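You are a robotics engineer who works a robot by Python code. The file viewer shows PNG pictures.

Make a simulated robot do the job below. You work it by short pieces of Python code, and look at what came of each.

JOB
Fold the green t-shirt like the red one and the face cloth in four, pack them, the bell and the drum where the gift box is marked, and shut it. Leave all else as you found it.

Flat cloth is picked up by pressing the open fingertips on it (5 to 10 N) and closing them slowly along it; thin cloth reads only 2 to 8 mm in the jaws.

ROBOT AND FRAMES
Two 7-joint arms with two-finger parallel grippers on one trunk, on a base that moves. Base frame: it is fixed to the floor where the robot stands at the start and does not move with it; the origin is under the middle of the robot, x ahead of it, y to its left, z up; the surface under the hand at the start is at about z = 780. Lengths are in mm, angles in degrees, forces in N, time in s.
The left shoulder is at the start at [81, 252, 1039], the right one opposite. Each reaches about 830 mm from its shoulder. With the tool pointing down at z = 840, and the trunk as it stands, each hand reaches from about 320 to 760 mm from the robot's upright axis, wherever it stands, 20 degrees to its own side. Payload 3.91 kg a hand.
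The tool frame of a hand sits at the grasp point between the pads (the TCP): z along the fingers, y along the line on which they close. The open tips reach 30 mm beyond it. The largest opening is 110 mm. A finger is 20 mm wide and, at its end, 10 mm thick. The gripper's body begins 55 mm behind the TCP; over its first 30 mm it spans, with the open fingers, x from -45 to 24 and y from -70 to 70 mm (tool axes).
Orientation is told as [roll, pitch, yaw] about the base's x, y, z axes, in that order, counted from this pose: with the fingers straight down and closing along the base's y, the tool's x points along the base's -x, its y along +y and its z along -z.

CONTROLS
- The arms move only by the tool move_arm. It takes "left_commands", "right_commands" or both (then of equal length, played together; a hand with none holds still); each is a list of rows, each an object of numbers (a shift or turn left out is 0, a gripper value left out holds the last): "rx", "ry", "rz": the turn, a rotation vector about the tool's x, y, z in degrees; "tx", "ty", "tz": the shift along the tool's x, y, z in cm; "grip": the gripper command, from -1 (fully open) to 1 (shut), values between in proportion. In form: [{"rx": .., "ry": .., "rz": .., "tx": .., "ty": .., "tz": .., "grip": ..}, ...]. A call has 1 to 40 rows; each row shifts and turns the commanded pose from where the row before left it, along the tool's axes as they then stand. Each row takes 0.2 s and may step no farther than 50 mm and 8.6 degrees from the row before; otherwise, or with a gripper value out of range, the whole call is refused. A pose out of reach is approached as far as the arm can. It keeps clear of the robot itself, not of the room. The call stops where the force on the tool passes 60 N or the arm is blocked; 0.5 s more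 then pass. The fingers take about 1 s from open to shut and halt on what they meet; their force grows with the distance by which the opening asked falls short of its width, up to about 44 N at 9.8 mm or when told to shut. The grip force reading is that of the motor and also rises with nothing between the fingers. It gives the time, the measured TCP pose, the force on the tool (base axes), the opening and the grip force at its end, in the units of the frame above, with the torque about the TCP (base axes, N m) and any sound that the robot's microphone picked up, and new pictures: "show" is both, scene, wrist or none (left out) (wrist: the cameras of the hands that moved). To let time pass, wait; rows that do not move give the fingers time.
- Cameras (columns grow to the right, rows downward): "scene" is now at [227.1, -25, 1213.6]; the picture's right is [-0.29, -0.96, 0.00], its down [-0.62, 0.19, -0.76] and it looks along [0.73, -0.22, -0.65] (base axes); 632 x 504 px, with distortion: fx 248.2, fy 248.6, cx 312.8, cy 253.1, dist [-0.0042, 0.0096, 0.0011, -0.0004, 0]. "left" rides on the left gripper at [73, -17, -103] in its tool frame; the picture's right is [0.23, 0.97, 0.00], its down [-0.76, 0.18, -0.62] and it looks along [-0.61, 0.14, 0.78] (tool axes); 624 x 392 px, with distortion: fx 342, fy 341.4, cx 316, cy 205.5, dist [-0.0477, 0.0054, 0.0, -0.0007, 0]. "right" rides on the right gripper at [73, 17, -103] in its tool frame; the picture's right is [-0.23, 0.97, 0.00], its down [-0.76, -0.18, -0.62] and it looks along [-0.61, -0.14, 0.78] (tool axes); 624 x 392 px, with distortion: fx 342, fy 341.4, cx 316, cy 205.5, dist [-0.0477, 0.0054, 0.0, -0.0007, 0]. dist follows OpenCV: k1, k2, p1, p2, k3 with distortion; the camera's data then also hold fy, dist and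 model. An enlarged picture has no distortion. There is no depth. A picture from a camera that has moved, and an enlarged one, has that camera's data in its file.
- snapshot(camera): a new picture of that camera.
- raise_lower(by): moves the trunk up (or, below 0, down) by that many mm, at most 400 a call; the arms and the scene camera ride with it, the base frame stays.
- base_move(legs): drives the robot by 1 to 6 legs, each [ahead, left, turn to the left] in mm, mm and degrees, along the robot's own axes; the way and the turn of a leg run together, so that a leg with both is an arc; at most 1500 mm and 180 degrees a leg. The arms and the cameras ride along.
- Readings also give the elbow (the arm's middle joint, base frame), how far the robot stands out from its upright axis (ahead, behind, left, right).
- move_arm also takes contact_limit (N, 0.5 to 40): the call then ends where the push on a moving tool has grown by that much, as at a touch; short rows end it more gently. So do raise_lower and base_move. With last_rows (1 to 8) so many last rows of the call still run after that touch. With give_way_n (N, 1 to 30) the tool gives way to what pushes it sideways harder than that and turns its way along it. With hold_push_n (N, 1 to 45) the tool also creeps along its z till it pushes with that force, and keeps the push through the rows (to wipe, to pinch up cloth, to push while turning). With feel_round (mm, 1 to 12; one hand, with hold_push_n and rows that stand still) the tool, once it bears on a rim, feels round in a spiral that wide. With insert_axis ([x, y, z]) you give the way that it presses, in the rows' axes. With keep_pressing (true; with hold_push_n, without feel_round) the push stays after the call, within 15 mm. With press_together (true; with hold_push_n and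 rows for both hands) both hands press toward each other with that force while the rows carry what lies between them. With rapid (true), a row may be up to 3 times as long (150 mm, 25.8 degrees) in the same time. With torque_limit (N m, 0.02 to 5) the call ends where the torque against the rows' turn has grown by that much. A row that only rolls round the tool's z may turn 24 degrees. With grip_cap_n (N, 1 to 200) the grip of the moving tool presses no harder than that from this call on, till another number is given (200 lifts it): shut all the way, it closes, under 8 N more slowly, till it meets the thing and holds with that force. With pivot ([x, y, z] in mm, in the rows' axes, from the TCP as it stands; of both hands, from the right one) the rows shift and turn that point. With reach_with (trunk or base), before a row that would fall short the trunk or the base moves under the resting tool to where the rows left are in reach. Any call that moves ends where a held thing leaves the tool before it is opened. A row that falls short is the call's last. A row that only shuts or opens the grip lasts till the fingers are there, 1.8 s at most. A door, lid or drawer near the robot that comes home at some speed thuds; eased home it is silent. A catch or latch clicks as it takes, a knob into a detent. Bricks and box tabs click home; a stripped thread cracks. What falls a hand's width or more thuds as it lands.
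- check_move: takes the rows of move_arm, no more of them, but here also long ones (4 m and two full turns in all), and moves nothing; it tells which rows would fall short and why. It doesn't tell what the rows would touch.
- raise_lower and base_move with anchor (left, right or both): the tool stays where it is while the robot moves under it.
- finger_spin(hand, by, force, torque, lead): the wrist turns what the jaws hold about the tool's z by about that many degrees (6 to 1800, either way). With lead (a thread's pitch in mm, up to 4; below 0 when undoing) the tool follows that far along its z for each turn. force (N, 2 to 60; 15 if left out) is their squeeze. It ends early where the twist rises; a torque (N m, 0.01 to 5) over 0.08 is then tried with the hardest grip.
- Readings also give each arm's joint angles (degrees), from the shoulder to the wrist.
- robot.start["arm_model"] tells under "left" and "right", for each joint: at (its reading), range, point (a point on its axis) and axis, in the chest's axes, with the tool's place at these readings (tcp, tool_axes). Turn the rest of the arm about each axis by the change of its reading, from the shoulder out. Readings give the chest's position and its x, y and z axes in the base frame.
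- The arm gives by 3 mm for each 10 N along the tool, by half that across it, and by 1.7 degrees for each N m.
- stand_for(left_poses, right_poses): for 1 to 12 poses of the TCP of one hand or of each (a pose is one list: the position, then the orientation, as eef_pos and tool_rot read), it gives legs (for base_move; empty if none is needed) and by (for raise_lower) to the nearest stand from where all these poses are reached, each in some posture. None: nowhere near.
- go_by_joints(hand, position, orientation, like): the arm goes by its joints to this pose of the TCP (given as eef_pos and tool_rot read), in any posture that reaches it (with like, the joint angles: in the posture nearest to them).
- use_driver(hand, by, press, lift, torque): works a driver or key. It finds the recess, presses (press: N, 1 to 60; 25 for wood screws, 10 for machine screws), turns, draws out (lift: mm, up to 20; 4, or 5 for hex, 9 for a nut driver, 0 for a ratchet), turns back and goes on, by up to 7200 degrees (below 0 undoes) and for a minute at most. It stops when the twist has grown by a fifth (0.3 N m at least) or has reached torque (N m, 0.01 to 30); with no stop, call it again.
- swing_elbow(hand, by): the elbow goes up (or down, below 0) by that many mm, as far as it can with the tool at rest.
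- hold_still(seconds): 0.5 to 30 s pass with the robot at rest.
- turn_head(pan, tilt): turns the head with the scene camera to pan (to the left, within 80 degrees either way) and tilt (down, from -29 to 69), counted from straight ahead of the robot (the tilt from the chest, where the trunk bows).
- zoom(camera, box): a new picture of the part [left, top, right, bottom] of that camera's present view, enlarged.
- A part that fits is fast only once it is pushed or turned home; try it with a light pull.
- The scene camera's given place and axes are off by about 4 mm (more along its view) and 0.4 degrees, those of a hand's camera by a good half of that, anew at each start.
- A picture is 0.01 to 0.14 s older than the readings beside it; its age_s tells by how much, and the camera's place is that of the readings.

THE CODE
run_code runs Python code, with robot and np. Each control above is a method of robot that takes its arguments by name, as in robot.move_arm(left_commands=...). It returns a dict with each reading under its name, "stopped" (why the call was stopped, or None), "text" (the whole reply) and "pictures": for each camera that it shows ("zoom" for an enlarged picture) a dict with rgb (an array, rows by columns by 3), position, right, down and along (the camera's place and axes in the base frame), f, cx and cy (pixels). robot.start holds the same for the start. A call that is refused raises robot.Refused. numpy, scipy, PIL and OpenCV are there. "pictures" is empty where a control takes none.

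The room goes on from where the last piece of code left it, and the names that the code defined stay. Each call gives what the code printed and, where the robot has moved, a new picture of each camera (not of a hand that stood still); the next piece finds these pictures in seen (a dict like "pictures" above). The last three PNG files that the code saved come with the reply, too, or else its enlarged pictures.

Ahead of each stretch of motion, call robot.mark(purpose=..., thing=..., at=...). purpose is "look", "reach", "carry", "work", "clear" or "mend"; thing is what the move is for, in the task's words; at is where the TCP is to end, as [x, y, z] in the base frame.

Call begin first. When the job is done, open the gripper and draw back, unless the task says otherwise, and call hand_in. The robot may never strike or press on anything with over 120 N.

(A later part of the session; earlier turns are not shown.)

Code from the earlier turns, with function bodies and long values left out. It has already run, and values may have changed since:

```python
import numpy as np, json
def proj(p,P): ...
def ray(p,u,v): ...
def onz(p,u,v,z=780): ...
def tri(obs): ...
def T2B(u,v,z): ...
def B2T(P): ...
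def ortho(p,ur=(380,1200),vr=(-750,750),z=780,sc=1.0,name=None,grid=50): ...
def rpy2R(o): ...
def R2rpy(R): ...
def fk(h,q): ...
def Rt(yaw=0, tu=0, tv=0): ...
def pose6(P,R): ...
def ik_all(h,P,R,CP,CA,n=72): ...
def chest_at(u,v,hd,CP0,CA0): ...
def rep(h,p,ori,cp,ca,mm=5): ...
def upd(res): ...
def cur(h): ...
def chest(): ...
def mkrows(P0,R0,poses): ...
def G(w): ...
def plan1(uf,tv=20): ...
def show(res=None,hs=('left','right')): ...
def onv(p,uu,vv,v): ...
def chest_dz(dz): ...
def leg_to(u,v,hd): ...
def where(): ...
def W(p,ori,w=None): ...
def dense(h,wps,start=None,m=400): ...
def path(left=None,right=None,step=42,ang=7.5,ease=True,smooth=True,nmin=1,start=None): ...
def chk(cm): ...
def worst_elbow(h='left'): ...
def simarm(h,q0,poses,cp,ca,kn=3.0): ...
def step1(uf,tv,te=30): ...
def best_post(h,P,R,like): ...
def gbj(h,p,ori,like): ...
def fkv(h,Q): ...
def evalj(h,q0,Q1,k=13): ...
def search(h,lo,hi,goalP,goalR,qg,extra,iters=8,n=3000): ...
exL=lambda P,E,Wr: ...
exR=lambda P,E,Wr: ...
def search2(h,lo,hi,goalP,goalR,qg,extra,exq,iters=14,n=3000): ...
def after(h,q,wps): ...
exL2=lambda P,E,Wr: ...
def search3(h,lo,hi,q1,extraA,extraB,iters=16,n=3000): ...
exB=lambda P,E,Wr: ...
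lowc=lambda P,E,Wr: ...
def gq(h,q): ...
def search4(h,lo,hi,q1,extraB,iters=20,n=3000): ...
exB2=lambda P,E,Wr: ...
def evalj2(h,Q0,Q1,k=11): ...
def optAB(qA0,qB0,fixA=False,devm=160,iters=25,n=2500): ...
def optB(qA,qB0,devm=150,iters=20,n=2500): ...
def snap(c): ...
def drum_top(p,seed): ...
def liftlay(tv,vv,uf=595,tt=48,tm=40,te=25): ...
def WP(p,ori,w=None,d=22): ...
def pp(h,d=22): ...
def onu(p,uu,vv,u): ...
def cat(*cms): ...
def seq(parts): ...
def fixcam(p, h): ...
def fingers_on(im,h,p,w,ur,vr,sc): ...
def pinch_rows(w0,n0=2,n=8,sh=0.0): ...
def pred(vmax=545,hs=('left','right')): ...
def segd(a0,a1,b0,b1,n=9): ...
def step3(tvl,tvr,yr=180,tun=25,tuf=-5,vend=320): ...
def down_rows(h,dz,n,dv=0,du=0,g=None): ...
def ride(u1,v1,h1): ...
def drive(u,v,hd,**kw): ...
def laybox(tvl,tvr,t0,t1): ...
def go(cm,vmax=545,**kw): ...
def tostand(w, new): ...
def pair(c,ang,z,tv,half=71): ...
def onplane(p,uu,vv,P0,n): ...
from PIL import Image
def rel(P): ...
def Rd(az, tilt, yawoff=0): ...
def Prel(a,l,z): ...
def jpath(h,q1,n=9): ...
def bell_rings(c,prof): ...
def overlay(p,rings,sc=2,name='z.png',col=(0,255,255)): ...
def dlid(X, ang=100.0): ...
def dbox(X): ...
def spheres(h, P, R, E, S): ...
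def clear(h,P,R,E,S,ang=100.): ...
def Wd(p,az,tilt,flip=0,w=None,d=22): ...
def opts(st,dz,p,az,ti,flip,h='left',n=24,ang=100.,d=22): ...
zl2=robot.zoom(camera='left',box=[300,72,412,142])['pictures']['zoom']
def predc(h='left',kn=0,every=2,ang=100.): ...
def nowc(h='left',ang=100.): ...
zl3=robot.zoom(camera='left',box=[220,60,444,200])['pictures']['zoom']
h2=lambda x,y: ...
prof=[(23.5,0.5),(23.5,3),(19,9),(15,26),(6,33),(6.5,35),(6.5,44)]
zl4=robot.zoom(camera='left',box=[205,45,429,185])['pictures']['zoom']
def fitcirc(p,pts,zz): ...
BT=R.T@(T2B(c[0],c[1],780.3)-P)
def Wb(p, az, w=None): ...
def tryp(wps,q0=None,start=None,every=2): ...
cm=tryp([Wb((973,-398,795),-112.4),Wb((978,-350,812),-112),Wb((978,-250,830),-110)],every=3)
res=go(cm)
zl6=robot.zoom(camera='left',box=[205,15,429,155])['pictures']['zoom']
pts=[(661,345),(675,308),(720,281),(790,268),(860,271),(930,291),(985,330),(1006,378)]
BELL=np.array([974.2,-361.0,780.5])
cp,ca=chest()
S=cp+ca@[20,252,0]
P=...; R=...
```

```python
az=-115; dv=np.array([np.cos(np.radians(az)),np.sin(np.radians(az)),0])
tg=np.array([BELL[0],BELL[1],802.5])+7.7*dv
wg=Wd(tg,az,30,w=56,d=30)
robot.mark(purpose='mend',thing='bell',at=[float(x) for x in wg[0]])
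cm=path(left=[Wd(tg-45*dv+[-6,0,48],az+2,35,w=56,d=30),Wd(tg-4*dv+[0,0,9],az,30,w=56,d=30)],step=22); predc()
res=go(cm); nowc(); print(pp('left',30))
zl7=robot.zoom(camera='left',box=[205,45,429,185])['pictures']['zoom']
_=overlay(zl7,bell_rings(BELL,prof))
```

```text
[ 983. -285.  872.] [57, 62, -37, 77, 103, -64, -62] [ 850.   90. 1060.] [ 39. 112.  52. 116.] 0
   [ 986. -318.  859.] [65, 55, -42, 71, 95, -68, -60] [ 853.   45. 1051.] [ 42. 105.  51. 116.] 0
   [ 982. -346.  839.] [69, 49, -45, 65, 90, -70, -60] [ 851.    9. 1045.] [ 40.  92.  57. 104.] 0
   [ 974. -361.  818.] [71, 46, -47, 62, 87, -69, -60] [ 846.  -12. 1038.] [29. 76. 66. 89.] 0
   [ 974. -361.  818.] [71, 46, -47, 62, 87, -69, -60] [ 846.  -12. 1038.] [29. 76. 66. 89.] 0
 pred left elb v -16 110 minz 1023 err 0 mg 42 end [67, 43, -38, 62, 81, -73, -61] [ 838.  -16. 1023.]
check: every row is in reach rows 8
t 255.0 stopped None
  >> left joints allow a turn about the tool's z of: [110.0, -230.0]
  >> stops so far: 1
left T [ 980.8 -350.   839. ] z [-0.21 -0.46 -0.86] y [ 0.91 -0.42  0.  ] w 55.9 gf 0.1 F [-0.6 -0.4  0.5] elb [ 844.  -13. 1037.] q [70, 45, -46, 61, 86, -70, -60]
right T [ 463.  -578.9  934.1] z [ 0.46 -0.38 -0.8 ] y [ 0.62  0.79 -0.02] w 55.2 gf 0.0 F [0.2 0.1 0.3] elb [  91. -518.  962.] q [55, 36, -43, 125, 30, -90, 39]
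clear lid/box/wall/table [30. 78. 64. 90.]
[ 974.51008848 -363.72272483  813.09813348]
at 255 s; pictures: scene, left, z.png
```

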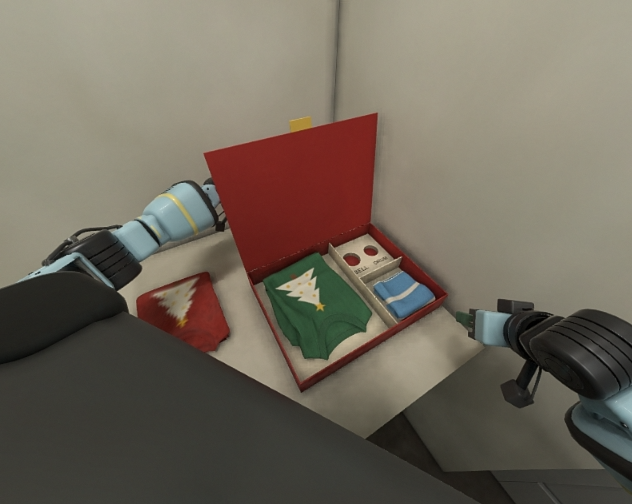

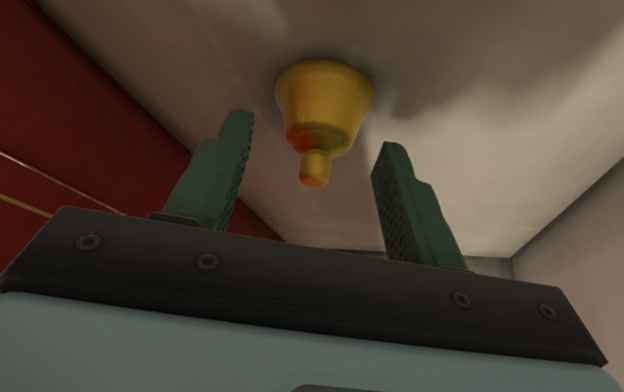

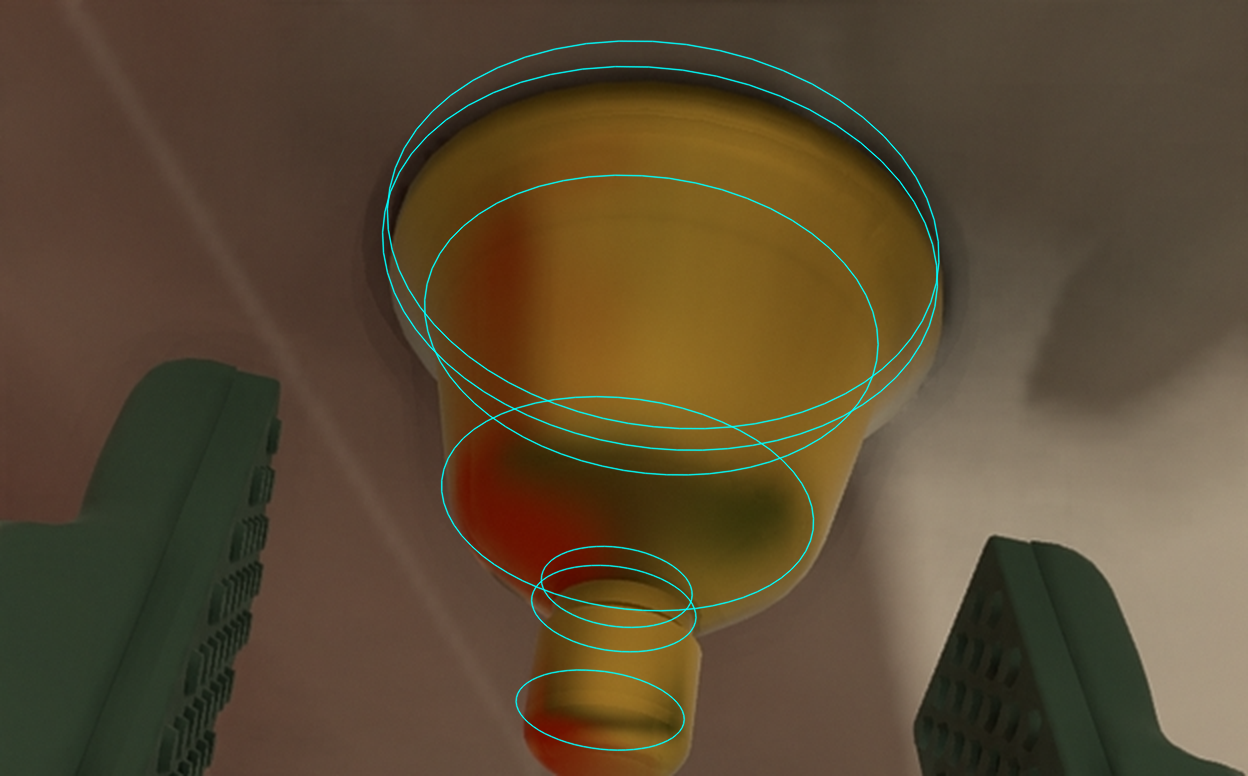

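```python
pts7=[(391,250),(403,195),(440,145),(505,105),(580,85),(660,82),(760,104),(850,152),(915,220),(941,285)]
for zz in (776,778,780,782): print(zz,fitcirc(zl7,pts7,zz)[0],fitcirc(zl6,pts,zz)[0],'| first place',fitcirc(zl4,[(394,235),(405,180),(450,135),(520,107),(590,100),(700,115),(790,158),(860,215),(885,280)],zz)[0],fitcirc(zl2,[(386,250),(395,205),(440,168),(520,141),(610,135),(700,147),(800,180),(870,228),(896,275)],zz)[0])
l=seen['left']; Image.fromarray(l['rgb']).resize((1248,784),Image.LANCZOS).save('l.png')
zl8=robot.zoom(camera='left',box=[215,55,439,195])['pictures']['zoom']
Image.fromarray(zl8['rgb']).resize((1248,780),Image.LANCZOS).save('z.png')
```

```text
776 [ 971.5 -371.1   25. ] [ 972.8 -370.    24.8] | first place [ 958.7 -442.6   25.3] [ 972.  -411.8   25.1]
778 [ 972.3 -368.8   24.6] [ 973.3 -366.4   24.4] | first place [ 959.9 -438.8   24.7] [ 972.4 -407.8   24.8]
780 [ 973.  -366.5   24.1] [ 973.9 -362.8   24.1] | first place [ 961.  -435.    24.2] [ 972.8 -403.8   24.5]
782 [ 973.7 -364.1   23.7] [ 974.5 -359.3   23.7] | first place [ 962.2 -431.2   23.6] [ 973.2 -399.8   24.2]
at 255 s; pictures: l.png, z.png
```

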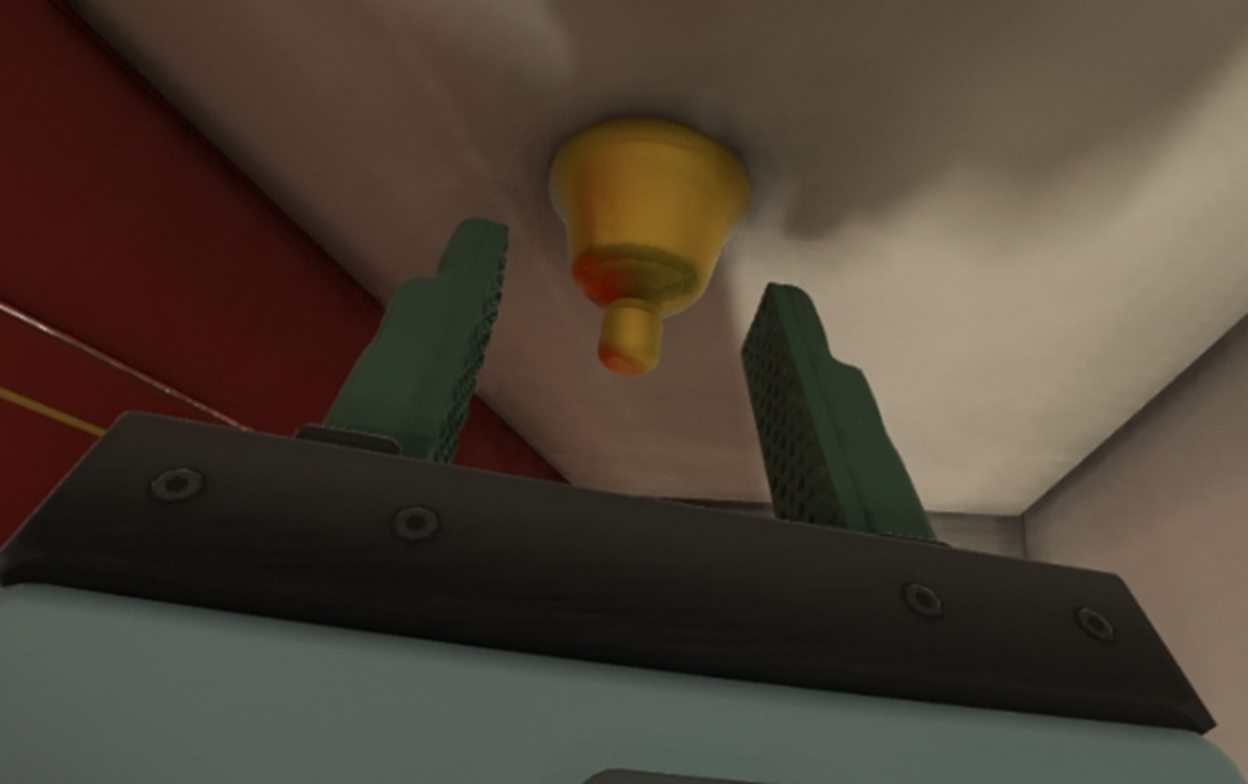

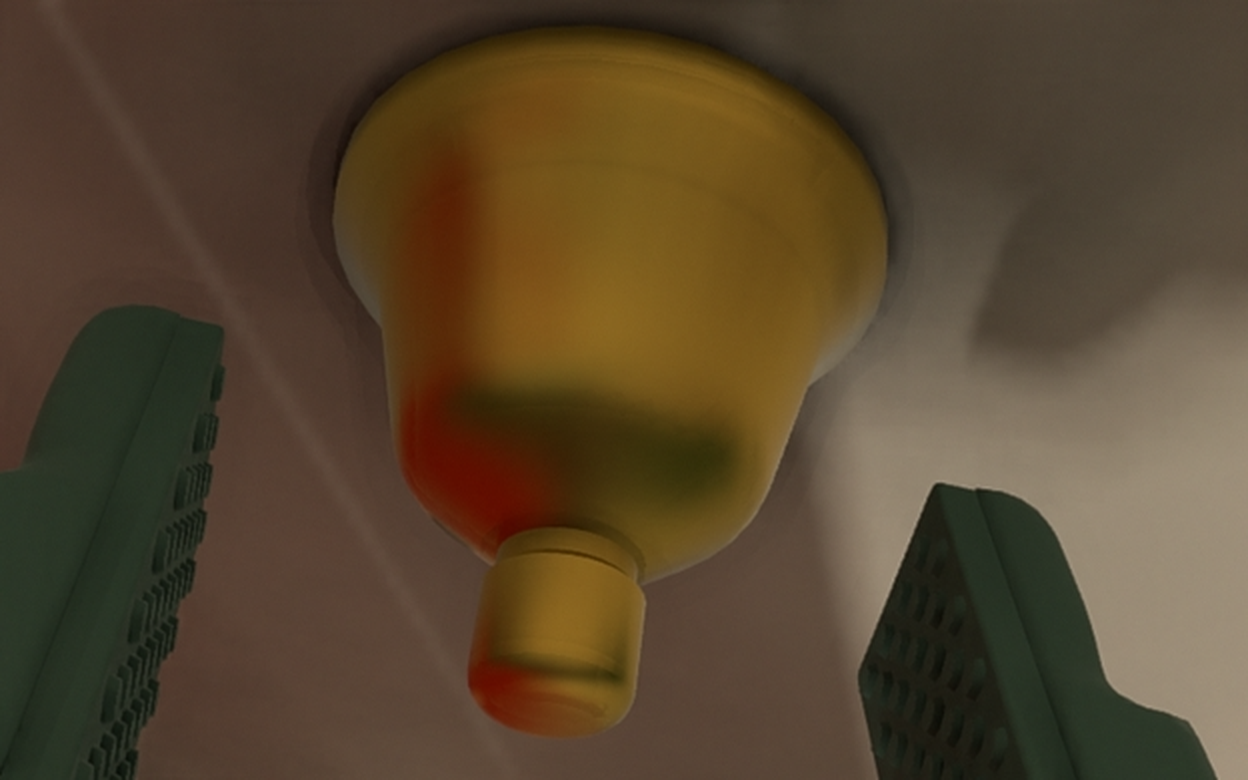

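```python
BELL=np.array([972.5,-368.2,778.0])
tg=np.array([BELL[0],BELL[1],BELL[2]+16.5+5])+7.7*dv
wg=Wd(tg,az,30,w=50,d=30)
cm=path(left=[wg],step=6); predc(every=9)
res=go(cm); nowc(); print(pp('left',30),tg)
P,R=cur('left'); print('axis in tool',(R.T@(T2B(*(BELL+[0,0,16.5]))-P)).round(1))
zl9=robot.zoom(camera='left',box=[215,55,439,195])['pictures']['zoom']
_=overlay(zl9,bell_rings(BELL,[(24.5,0.5),(24.5,3),(19,10),(15.5,26),(6,33),(6.7,35),(6.7,45)]))
```

```text
[ 971. -372.  806.] [71, 43, -47, 59, 85, -69, -61] [ 841.  -25. 1032.] [19. 66. 69. 77.] 0
 pred left elb v -28 -14 minz 1021 err 0 mg 43 end [68, 41, -40, 59, 81, -72, -61] [ 835.  -28. 1021.]
check: every row is in reach rows 5
t 256.5 stopped None
  >> left joints allow a turn about the tool's z of: [110.0, -230.0]
  >> stops so far: 1
left T [ 974.6 -361.8  824.1] z [-0.21 -0.45 -0.87] y [ 0.91 -0.42  0.  ] w 49.8 gf 0.0 F [ 0.5  0.3 -0.2] elb [ 841.  -24. 1033.] q [71, 43, -47, 58, 85, -69, -61]
right T [ 462.8 -579.   934. ] z [ 0.46 -0.38 -0.8 ] y [ 0.62  0.79 -0.02] w 55.2 gf 0.0 F [-0.5 -0.4 -0.8] elb [  91. -518.  962.] q [55, 36, -43, 125, 30, -90, 39]
clear lid/box/wall/table [18. 64. 70. 76.]
[ 968.27751416 -375.30524687  798.0670364 ] [ 969.24583938 -375.17856996  799.5       ]
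axis in tool [ 8.9  0.8 29. ]
at 257 s; pictures: scene, left, z.png
```

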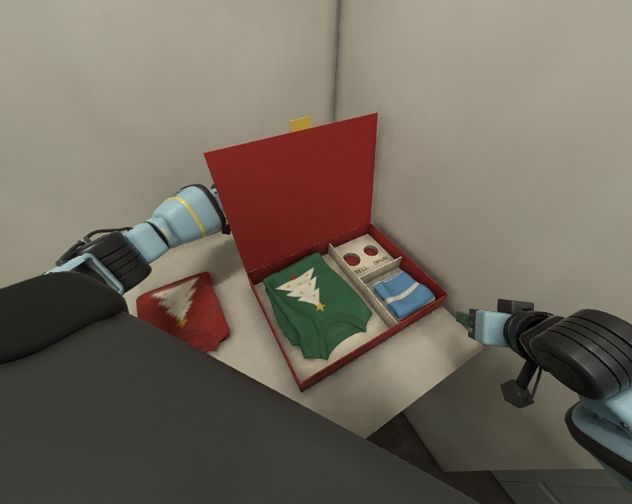

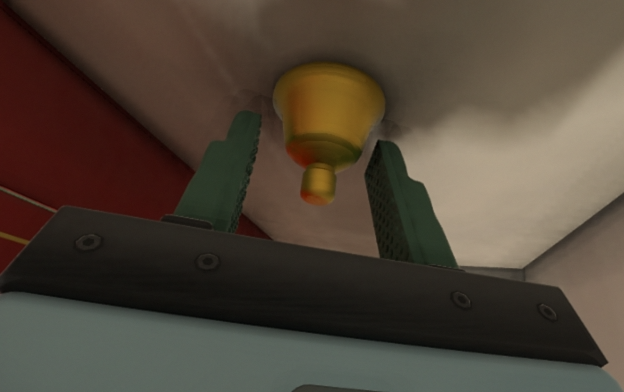

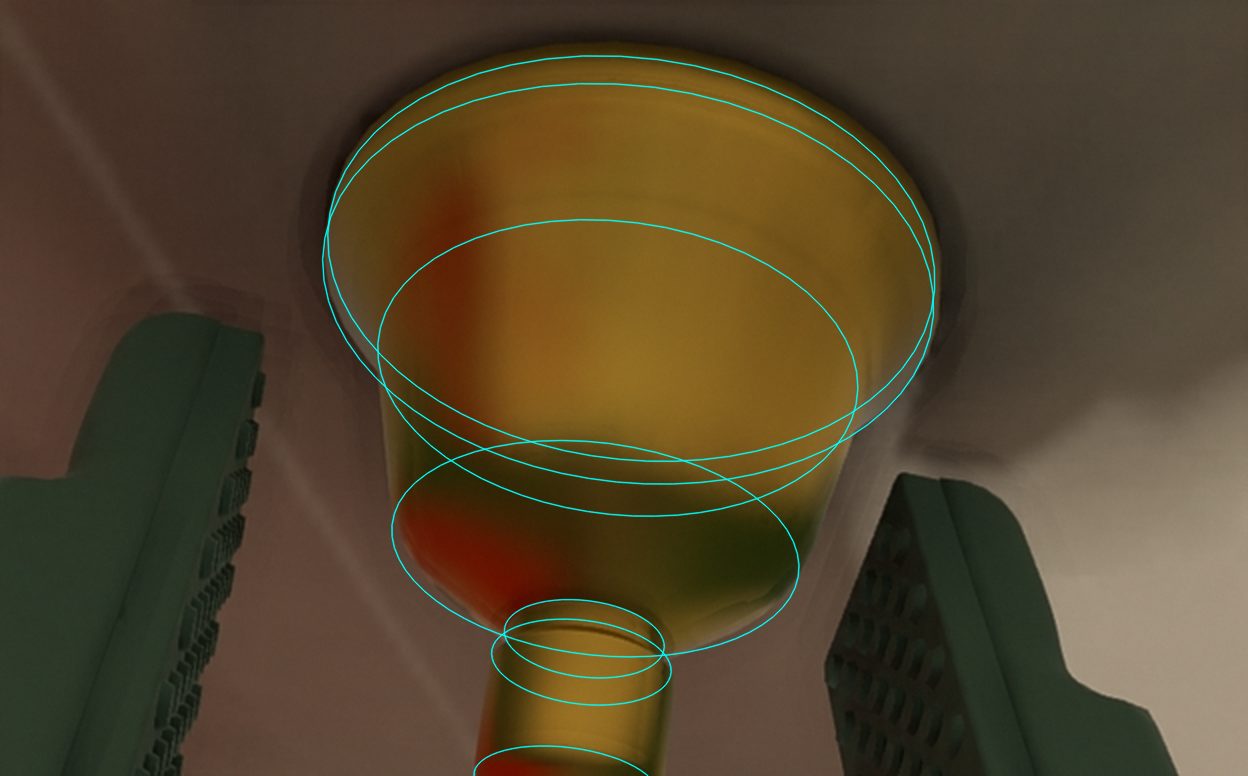

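```python
P,R=cur('left'); t=(R.T@T2B(0,0,1.2)+[0,0.8,0])/10
rows=[dict(tx=float(t[0]),ty=float(t[1]),tz=float(t[2])),dict(grip=1.0),dict(grip=1.0)]
res=robot.move_arm(left_commands=rows,grip_cap_n=25); show(res,('left',))
box9=[215,45,439,185]
za=robot.zoom(camera='left',box=box9)['pictures']['zoom']; Pa,Ra=cur('left')
robot.mark(purpose='carry',thing='bell',at=[float(x) for x in Wd((795+3.6,-536-6.8,805),-62,30,d=30)[0]])
res=robot.move_arm(left_commands=down_rows('left',-10,2,dv=4,du=2)+[dict(),dict()]); show(res,('left',))
zb=robot.zoom(camera='left',box=box9)['pictures']['zoom']
Image.fromarray(np.hstack([za['rgb'],zb['rgb']])).save('z.png')
```

```text
t 258.0 stopped None
  >> left_mean force: [0.61, 1.32, 4.83]
  >> right_mean force: [0.25, -0.16, 0.05]
  >> left joints allow a turn about the tool's z of: [110.0, -230.0]
  >> stops so far: 1
left T [ 974.7 -360.7  828.4] z [-0.21 -0.45 -0.87] y [ 0.9  -0.43  0.  ] w 35.1 gf 22.0 F [0.8 1.7 5.8] elb [ 841.  -22. 1032.] q [71, 43, -46, 59, 85, -69, -61]
t 259.2 stopped stopped in row 4 (left hand): the held thing left the tool; the commanded pose is now the measured one
  >> left_mean force: [-0.44, 0.01, 0.17]
  >> right_mean force: [0.22, 0.17, -0.57]
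  >> left joints allow a turn about the tool's z of: [110.0, -230.0]
  >> stops so far: 1
  >> stopped in row 4 (left hand): the held thing left the tool; the commanded pose is now the measured one
left T [ 976.7 -357.3  835.6] z [-0.21 -0.45 -0.87] y [ 0.91 -0.42 -0.  ] w 7.8 gf 0.1 F [-0.3  0.   0.8] elb [ 839.  -17. 1034.] q [71, 44, -46, 60, 86, -70, -60]
at 259 s; pictures: scene, left, z.png
```

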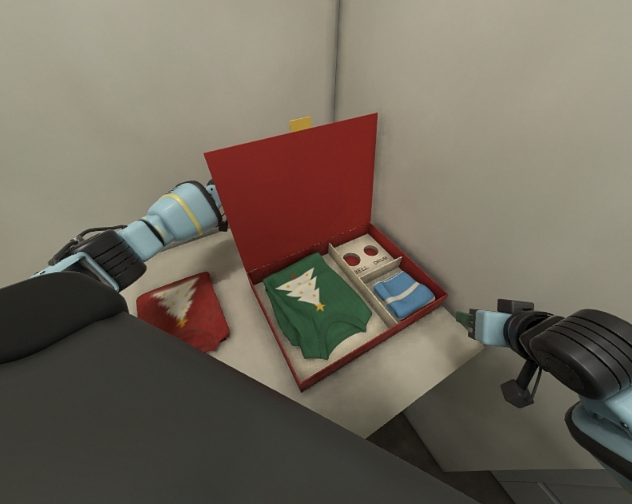

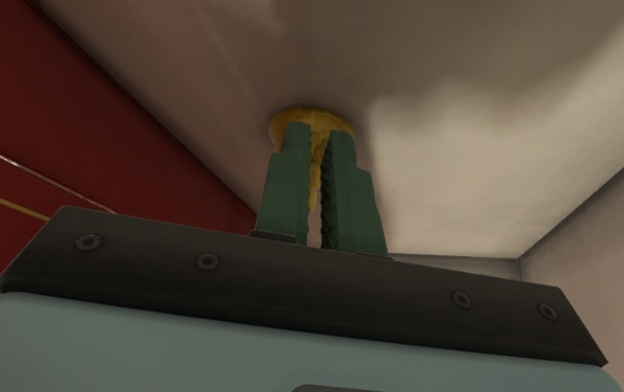

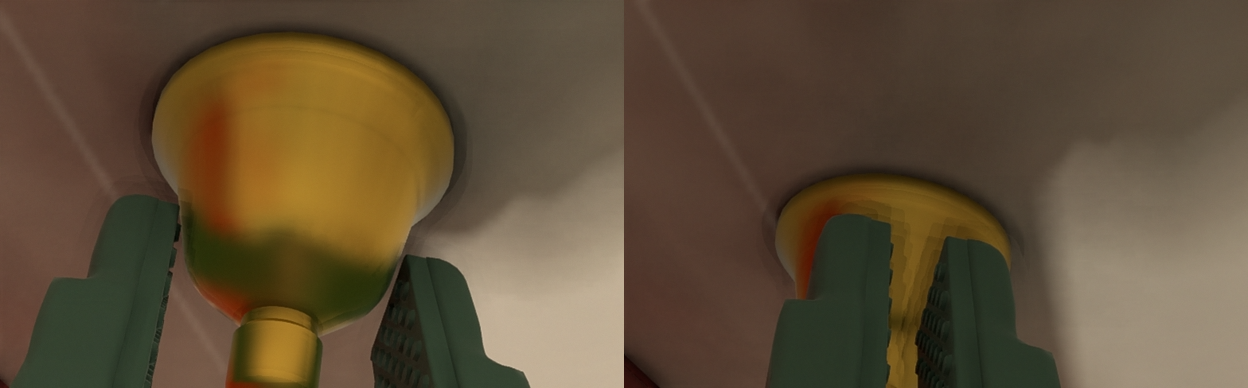

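```python
def toolpt(p,px,zz=30,sy=2.0):
    # intersect with the plane z=zz of the tool; the camera's nominal mount gives the tool frame
    cam=np.array([p['right'],p['down'],p['along']]).T
    return p,px
P,R=cur('left'); lnow=snap('left')[0]
CM=R.T@np.array([lnow['right'],lnow['down'],lnow['along']]).T; CO=R.T@(lnow['position']-P); print(CM.round(3),CO.round(2))
def toolray(p,px):
    d=ray(p,*px); return d
# tool pose belonging to each stored picture (from the wide picture taken at the same time is not kept, so use the camera position and the direction offsets)
def Rtool(az,ti): return Rd(az,ti)
for nm,p,w,(a,b),(az_,ti_) in [('zl3',zl3,35.9,((327,326),(790,428)),(-113,44)),('zl4',zl4,29.5,((448,417),(835,503)),(-112.4,44)),('zl7',zl7,55.9,((279,381),(992,536)),(-115,30)),('zl9',zl9,49.8,((263,335),(902,473)),(-115,30))]:
    da,db=ray(p,*h2(*a)),ray(p,*h2(*b)); ang=np.arccos(da@db)
    # distance at which the two corners are w apart, for corners at y=+-w/2, x=10, z=30 seen from CO
    A=np.array([10,-w/2,30])-CO; B=np.array([10,w/2,30])-CO
    print(nm,w,'seen angle',round(np.degrees(ang),3),'model',round(np.degrees(np.arccos(A@B/np.linalg.norm(A)/np.linalg.norm(B))),3),'gap',round(w*ang/np.arccos(A@B/np.linalg.norm(A)/np.linalg.norm(B)),2))
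zc=robot.zoom(camera='left',box=[215,65,439,205])['pictures']['zoom']
Image.fromarray(zc['rgb']).resize((1248,776),Image.LANCZOS).save('z.png')
```

```text
[[ 0.225 -0.762 -0.608]
 [ 0.974  0.177  0.139]
 [ 0.001 -0.623  0.782]] [  73.2   -17.47 -102.65]
zl3 35.9 seen angle 14.125 model 13.74 gap 36.91
zl4 29.5 seen angle 11.85 model 11.307 gap 30.92
zl7 55.9 seen angle 21.624 model 21.256 gap 56.87
zl9 49.8 seen angle 19.399 model 18.98 gap 50.9
at 259 s; pictures: z.png
```

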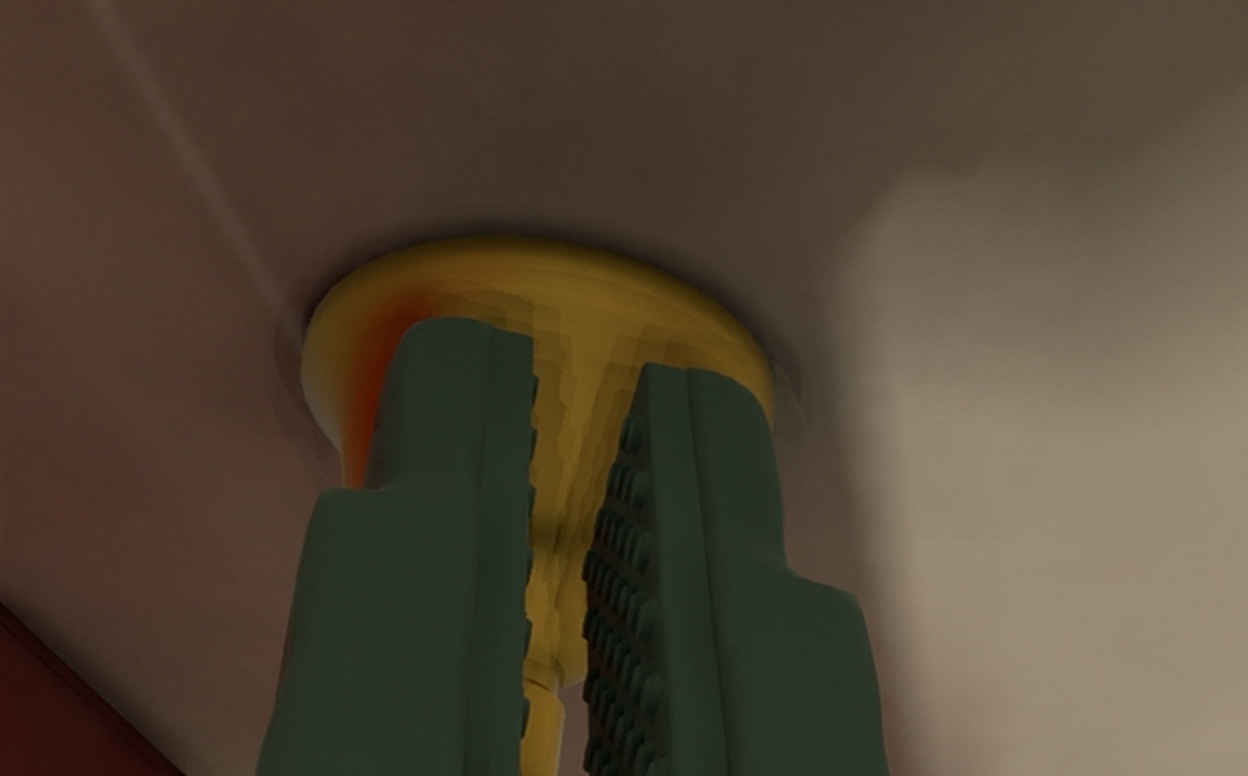

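```python
ptsc=[(302,365),(310,322),(345,278),(410,246),(490,235),(580,243),(670,274),(735,318),(770,375)]
for zz in (776,778,780,782): print(zz,fitcirc(zc,ptsc,zz)[0])
cp,ca=chest(); S=cp+ca@[20,252,0]
for ti,az_ in ((50,-112),(50,-118)):
    P,R,_=Wd((950,-415,818),az_,ti,0,d=30)
    print(ti,az_,[(np.round(clear('left',P,R,e,S)).tolist(),round(e[2])) for q,e,mg in ik_all('left',P,R,cp,ca,n=24) if mg>12 and q[1]<90 and q[5]<0 and q[2]<0])
```

```text
776 [ 954.4 -405.5   25. ]
778 [ 955.4 -402.6   24.6]
780 [ 956.3 -399.8   24.1]
782 [ 957.3 -396.9   23.7]
50 -112 [([5.0, 51.0, 72.0, 43.0], 957), ([15.0, 51.0, 72.0, 43.0], 972), ([24.0, 51.0, 72.0, 43.0], 994), ([24.0, 51.0, 72.0, 43.0], 1020), ([24.0, 51.0, 72.0, 43.0], 1050), ([24.0, 51.0, 72.0, 43.0], 1081)]
50 -118 [([6.0, 61.0, 56.0, 43.0], 976), ([15.0, 61.0, 56.0, 43.0], 989), ([22.0, 61.0, 56.0, 43.0], 1007), ([27.0, 61.0, 56.0, 43.0], 1030), ([29.0, 61.0, 56.0, 43.0], 1055), ([29.0, 61.0, 56.0, 43.0], 1081)]
at 259 s; pictures: none, as the robot has not moved
```

```python
az=-116; dv=np.array([np.cos(np.radians(az)),np.sin(np.radians(az)),0])
BELL=np.array([955.5,-402,778.5])
robot.mark(purpose='mend',thing='bell',at=[float(x) for x in Wd(np.array([BELL[0],BELL[1],816])+12*dv,az,50,d=30)[0]])
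cm=path(left=[Wd(np.array([BELL[0],BELL[1],824])-26*dv,az,50,w=32,d=30)],step=12,ang=5); predc()
res=go(cm); nowc(); print(pp('left',30))
zd=robot.zoom(camera='left',box=[205,35,429,175])['pictures']['zoom']
prof=[(24.5,0.5),(24.5,3),(19.3,10),(15.5,26.5),(6,33.5),(6.7,35.5),(6.7,45)]
_=overlay(zd,bell_rings(BELL,prof))
```

```text
[ 971. -369.  820.] [68, 44, -43, 59, 90, -68, -65] [ 840.  -13. 1030.] [34. 74. 61. 77.] 0
   [ 970. -372.  825.] [65, 44, -38, 57, 98, -67, -72] [ 835.   -7. 1020.] [41. 75. 50. 60.] 0
   [ 970. -373.  829.] [64, 43, -35, 55, 102, -67, -78] [ 832.   -5. 1013.] [44. 76. 44. 49.] 0
   [ 970. -373.  829.] [64, 43, -35, 55, 102, -67, -78] [ 832.   -5. 1013.] [44. 76. 44. 49.] 0
 pred left elb v -18 -10 minz 1002 err 0 mg 45 end [61, 41, -27, 55, 96, -70, -77] [ 824.  -11. 1002.]
check: every row is in reach rows 6
t 261.0 stopped None
  >> left joints allow a turn about the tool's z of: [90.0, -250.0]
  >> stops so far: 1
left T [ 977.3 -358.   845.7] z [-0.33 -0.69 -0.64] y [ 0.9  -0.44  0.01] w 31.9 gf 0.0 F [-0.4  0.3 -0.2] elb [ 831.   -5. 1014.] q [63, 43, -34, 56, 102, -67, -78]
right T [ 463.9 -578.5  934.2] z [ 0.46 -0.38 -0.8 ] y [ 0.62  0.79 -0.02] w 55.2 gf 0.0 F [ 0.3  0.3 -0.3] elb [  91. -518.  962.] q [55, 36, -43, 125, 30, -90, 39]
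clear lid/box/wall/table [44. 77. 44. 51.]
[ 967.28289169 -378.73012462  826.49744022]
at 261 s; pictures: scene, left, z.png
```

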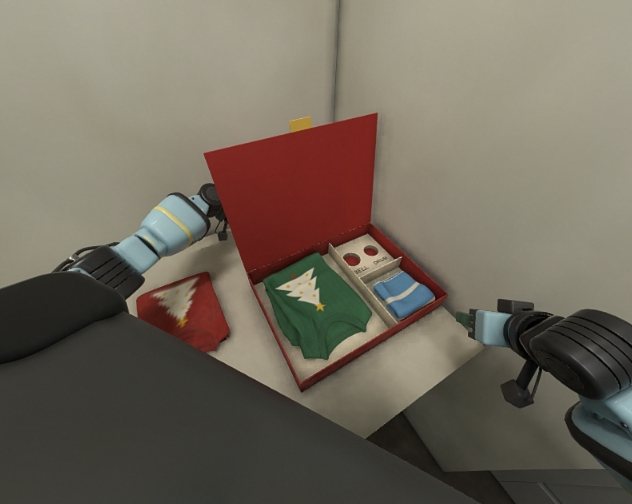

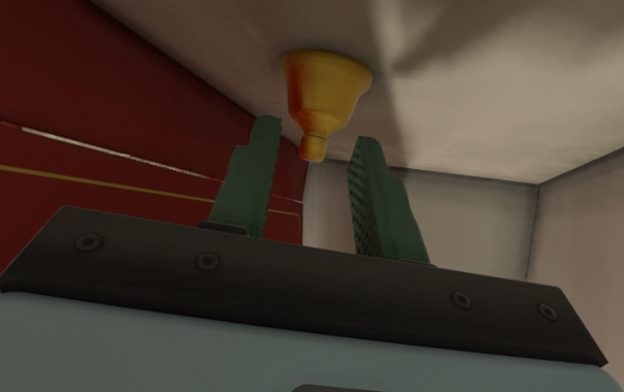

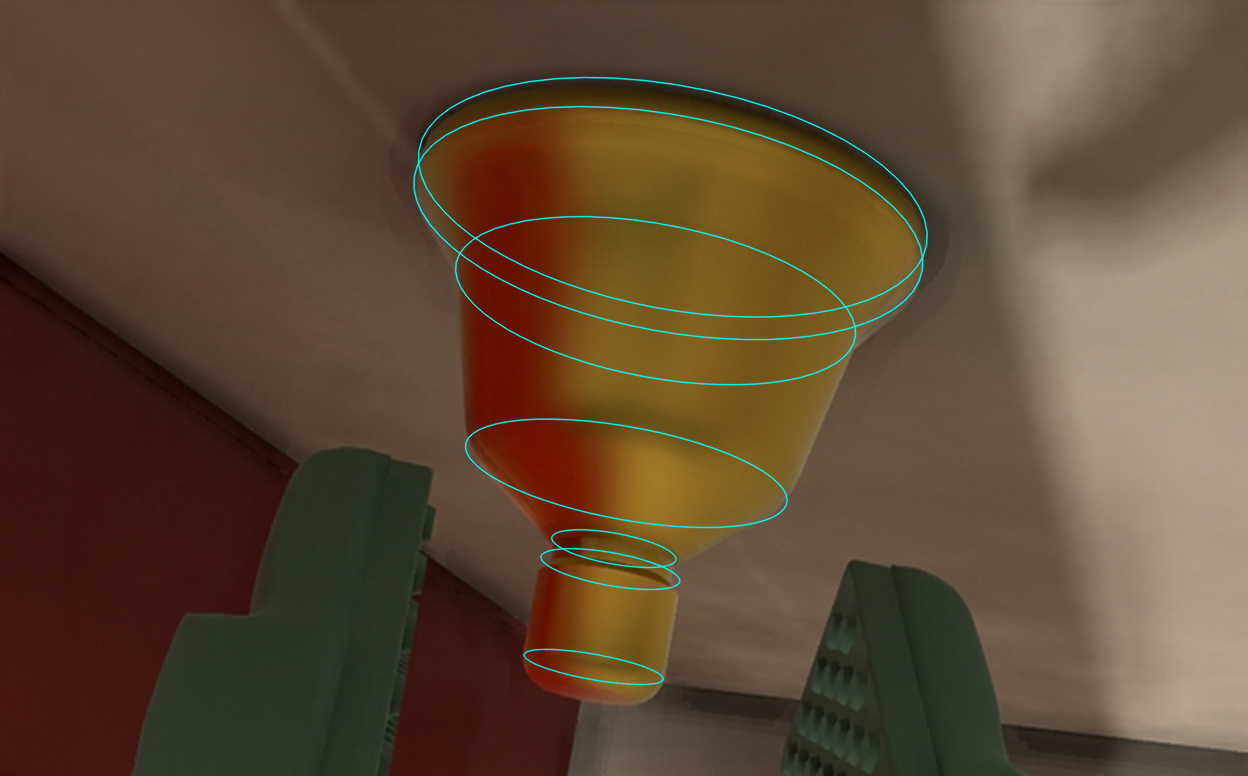

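```python
ptsd=[(417,165),(424,137),(460,107),(520,89),(600,85),(700,98),(800,132),(880,178),(920,225)]
for zz in (778,779,780,781,782): print(zz,fitcirc(zc,ptsc,zz)[0],fitcirc(zd,ptsd,zz)[0])
for nm,px in [('neck L',(552,552)),('neck R',(673,575)),('knob bot L',(539,572)),('knob bot R',(678,597)),('knob top L',(524,660)),('knob top R',(663,686)),('top',(592,692))]:
    d=ray(zd,*h2(*px)); o=zd['position']; D=T2B(*dv); t=(T2B(956,-401,0)-o)@D/(d@D); print(nm,B2T(o+t*d).round(1))
```

```text
778 [ 955.4 -402.6   24.6] [ 953.8 -405.5   24.8]
779 [ 955.8 -401.2   24.4] [ 954.6 -403.3   24.5]
780 [ 956.3 -399.8   24.1] [ 955.4 -401.1   24.2]
781 [ 956.8 -398.4   23.9] [ 956.2 -398.9   23.9]
782 [ 957.3 -396.9   23.7] [ 957.  -396.8   23.5]
neck L [ 950.7 -398.4  813.7]
neck R [ 961.3 -403.6  813.6]
knob bot L [ 950.  -398.   815.8]
knob bot R [ 962.  -403.9  815.5]
knob top L [ 950.  -398.1  824.3]
knob top R [ 962.  -403.9  824.2]
top [ 956.1 -401.1  826. ]
at 261 s; pictures: none, as the robot has not moved
```

```python
BELL=np.array([956.8,-398.0,781.0])
prof=[(23.75,0.5),(23.75,3),(18.7,10),(15.2,26),(6,33),(6.6,35),(6.6,44),(5,45.3)]
az=-110; dv=np.array([np.cos(np.radians(az)),np.sin(np.radians(az)),0]); ti=64
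Rk=Rd(az,ti)
# lower edge (x=+10) crosses the bell's axis at z=815.6, 13 mm from the tip
Pk=T2B(BELL[0],BELL[1],815.8)-Rk@[10,0,17]
print('cam low',B2T(Pk+Rk@[100,-20,-113]).round(),'corner',B2T(Pk+Rk@[10,0,30]).round(1))
robot.mark(purpose='mend',thing='bell',at=[float(x) for x in Pk])
cm=path(left=[(Pk-T2B(*dv)*16+[0,0,6],Rd(az-1,ti-4),G(30)),(Pk+[0,0,1.5],Rk,G(30))],step=10,ang=4.5); predc()
res=go(cm); nowc()
P,R=cur('left'); print('axis z=815.8 in tool',(R.T@(T2B(BELL[0],BELL[1],815.8)-P)).round(1))
ze=robot.zoom(camera='left',box=[205,15,429,155])['pictures']['zoom']
_=overlay(ze,bell_rings(BELL,prof))
```

```text
cam low [ 991. -244.  792.] corner [ 952.8 -409.   810.1]
   [ 964. -381.  829.] [60, 43, -31, 56, 105, -64, -79] [ 825.    0. 1002.] [40. 66. 52. 36.] 0
   [ 957. -395.  826.] [57, 40, -28, 56, 109, -60, -82] [814.  -2. 987.] [34. 53. 62. 16.] 0
   [ 954. -406.  824.] [57, 38, -27, 54, 110, -60, -84] [809. -11. 981.] [32. 48. 66.  7.] 0
   [ 954. -406.  824.] [57, 38, -27, 54, 110, -60, -84] [809. -11. 981.] [32. 48. 66.  7.] 0
 pred left elb v -17 -2 minz 971 err 0 mg 48 end [56, 35, -19, 54, 103, -63, -83] [799. -17. 971.]
check: every row is in reach rows 6
t 262.6 stopped None
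  >> left joints allow a turn about the tool's z of: [90.0, -270.0]
  >> stops so far: 1
left T [ 959.1 -387.7  831.9] z [-0.31 -0.84 -0.44] y [ 0.94 -0.35 -0.  ] w 30.3 gf 0.0 F [ 0.2  0.7 -0.6] elb [810. -12. 979.] q [57, 38, -26, 54, 110, -60, -84]
right T [ 464.  -578.6  934.2] z [ 0.46 -0.38 -0.8 ] y [ 0.62  0.79 -0.02] w 55.2 gf 0.1 F [ 0.1 -0.6  1.1] elb [  91. -518.  962.] q [55, 36, -43, 125, 30, -90, 39]
clear lid/box/wall/table [31. 47. 67.  6.]
axis z=815.8 in tool [ 9.8  1.4 16.5]
at 263 s; pictures: scene, left, z.png
```

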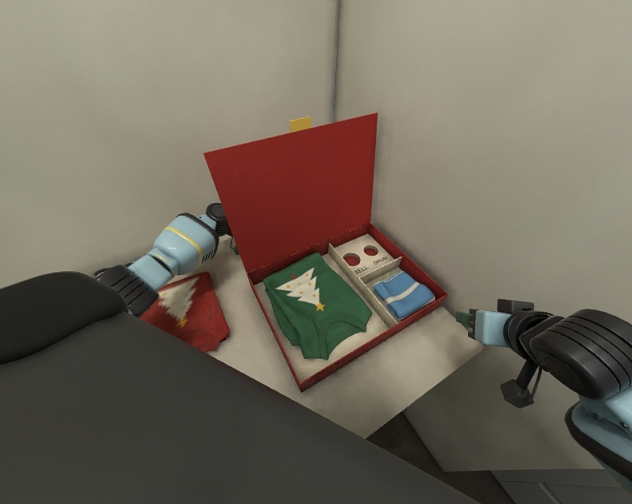

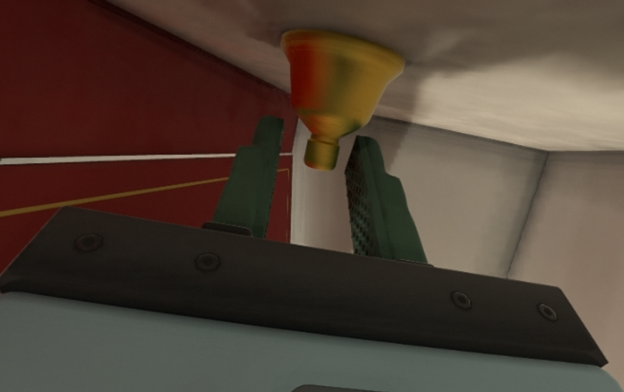

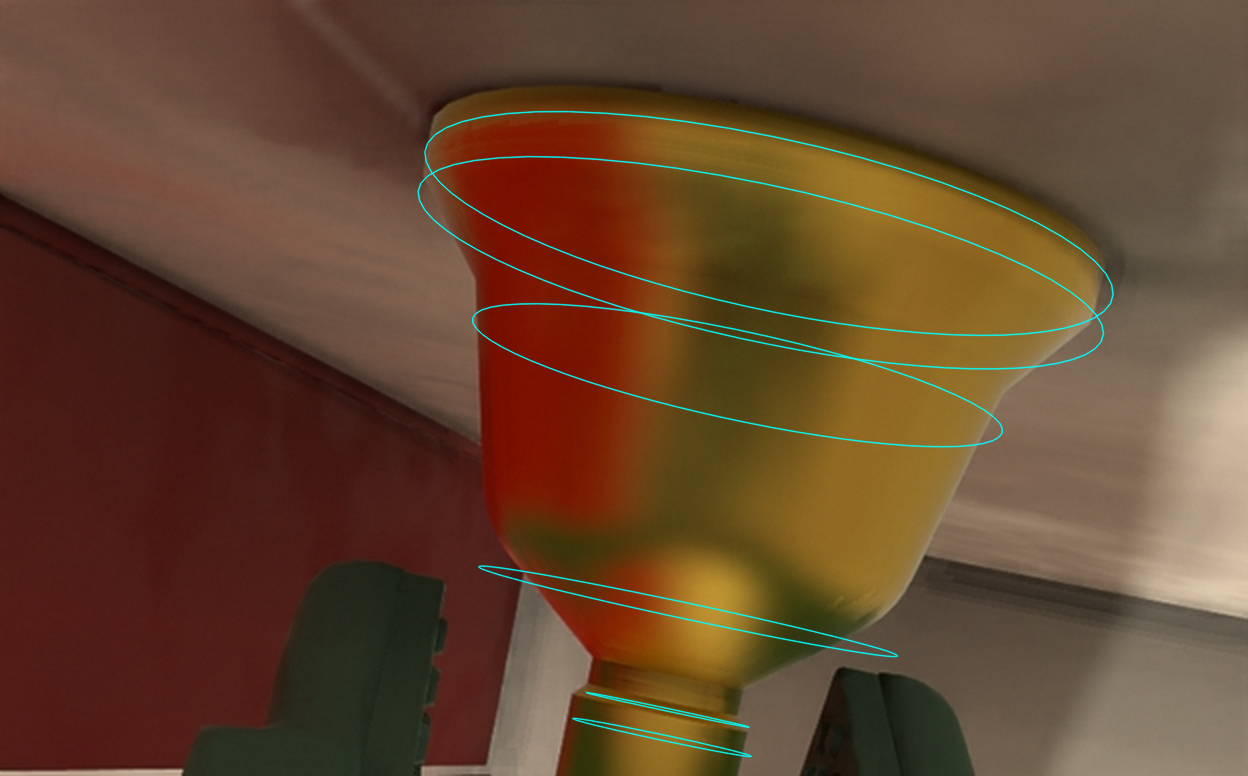

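```python
P,R=cur('left'); t=(R.T@T2B(0,0,-1.6)+[0,0.8,0])/10
rows=[dict(tx=float(t[0]),ty=float(t[1]),tz=float(t[2])),dict(grip=1.0),dict(grip=1.0),dict(),dict()]
res=robot.move_arm(left_commands=rows,grip_cap_n=25); show(res,('left',))
boxk=[215,50,439,190]
za=robot.zoom(camera='left',box=boxk)['pictures']['zoom']; Pa,Ra=cur('left')
Image.fromarray(za['rgb']).resize((1248,776),Image.LANCZOS).save('z.png')
```

```text
t 264.5 stopped None
  >> left_mean force: [0.38, 0.13, 2.46]
  >> right_mean force: [0.32, -0.02, -0.2]
  >> left joints allow a turn about the tool's z of: [90.0, -270.0]
  >> stops so far: 1
left T [ 960.4 -388.9  833.4] z [-0.32 -0.84 -0.44] y [ 0.94 -0.35 -0.01] w 11.3 gf 23.7 F [-0.4 -0.4  2.9] elb [809. -13. 979.] q [57, 37, -26, 53, 110, -60, -84]
at 265 s; pictures: scene, left, z.png
```

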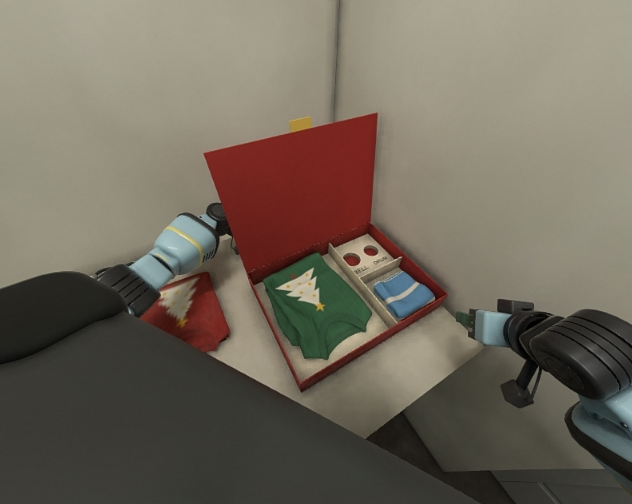

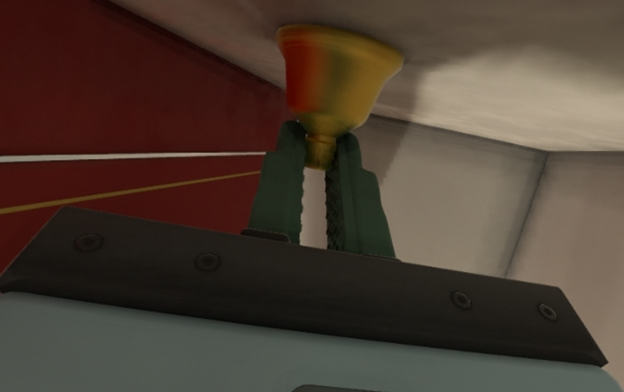

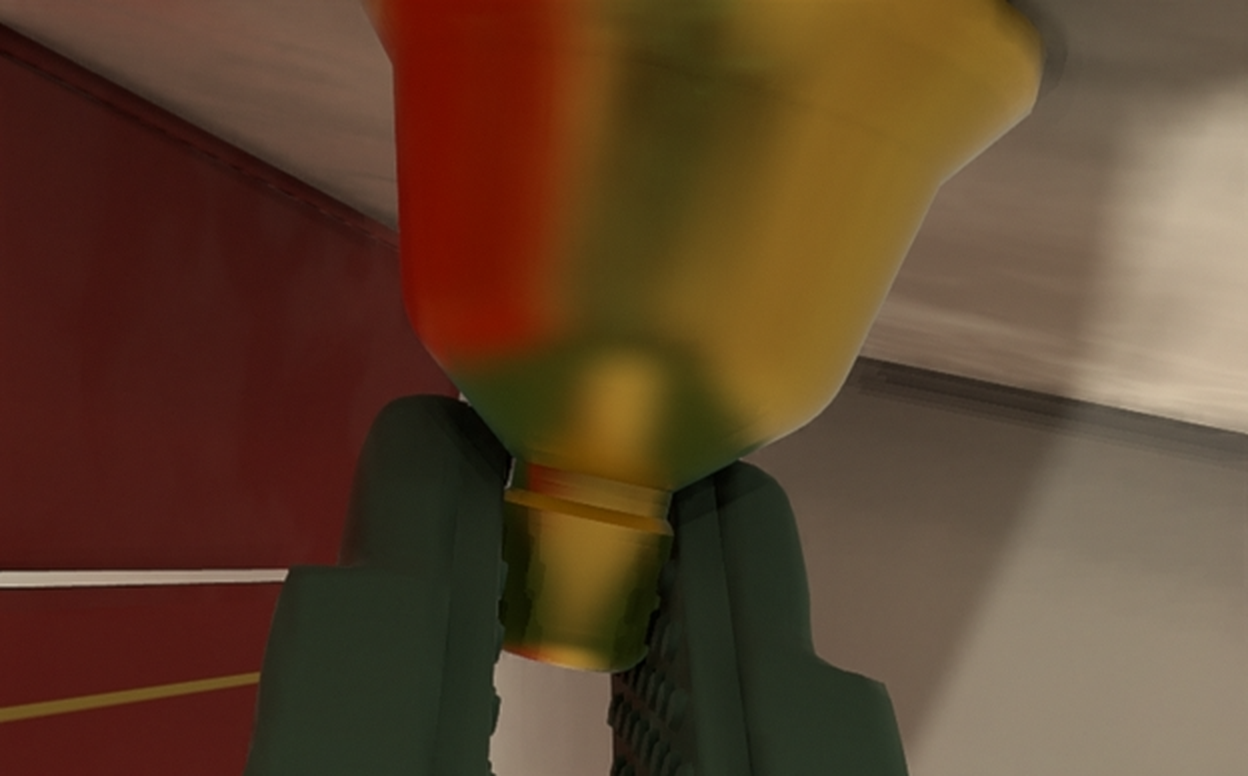

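```python
res=robot.move_arm(left_commands=down_rows('left',-8,2)+[dict(),dict()]); show(res,('left',))
zb=robot.zoom(camera='left',box=boxk)['pictures']['zoom']
ims=[za['rgb'],zb['rgb']]
if res['stopped'] is None:
    res=robot.hold_still(seconds=1.0); show(res,('left',))
    zb2=robot.zoom(camera='left',box=boxk)['pictures']['zoom']
else: zb2=zb
Image.fromarray(np.vstack([np.hstack([za['rgb'],zb['rgb']]),np.hstack([zb2['rgb'],np.clip(128+2*(zb2['rgb'].astype(int)-zb['rgb']),0,255).astype(np.uint8)])])).save('z.png')
```

```text
t 265.5 stopped None
  >> left_mean force: [0.05, 0.06, -0.37]
  >> right_mean force: [0.03, 0.13, -0.1]
  >> left joints allow a turn about the tool's z of: [90.0, -270.0]
  >> stops so far: 1
left T [ 961.9 -387.3  839.6] z [-0.31 -0.84 -0.44] y [ 0.94 -0.35 -0.01] w 11.3 gf 23.2 F [ 0.3  1.  -0.7] elb [810.  -9. 979.] q [57, 38, -26, 54, 109, -60, -82]
t 266.5 stopped None
  >> left_mean force: [-0.27, -0.05, -0.17]
  >> right_mean force: [-0.18, -0.34, 0.14]
  >> stops so far: 1
left T [ 961.9 -387.3  839.6] z [-0.31 -0.84 -0.44] y [ 0.94 -0.35 -0.01] w 11.3 gf 23.7 F [ 0.4 -0.3  0.4] elb [810.  -9. 979.] q [57, 38, -26, 54, 109, -60, -83]
at 267 s; pictures: scene, left, z.png
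```

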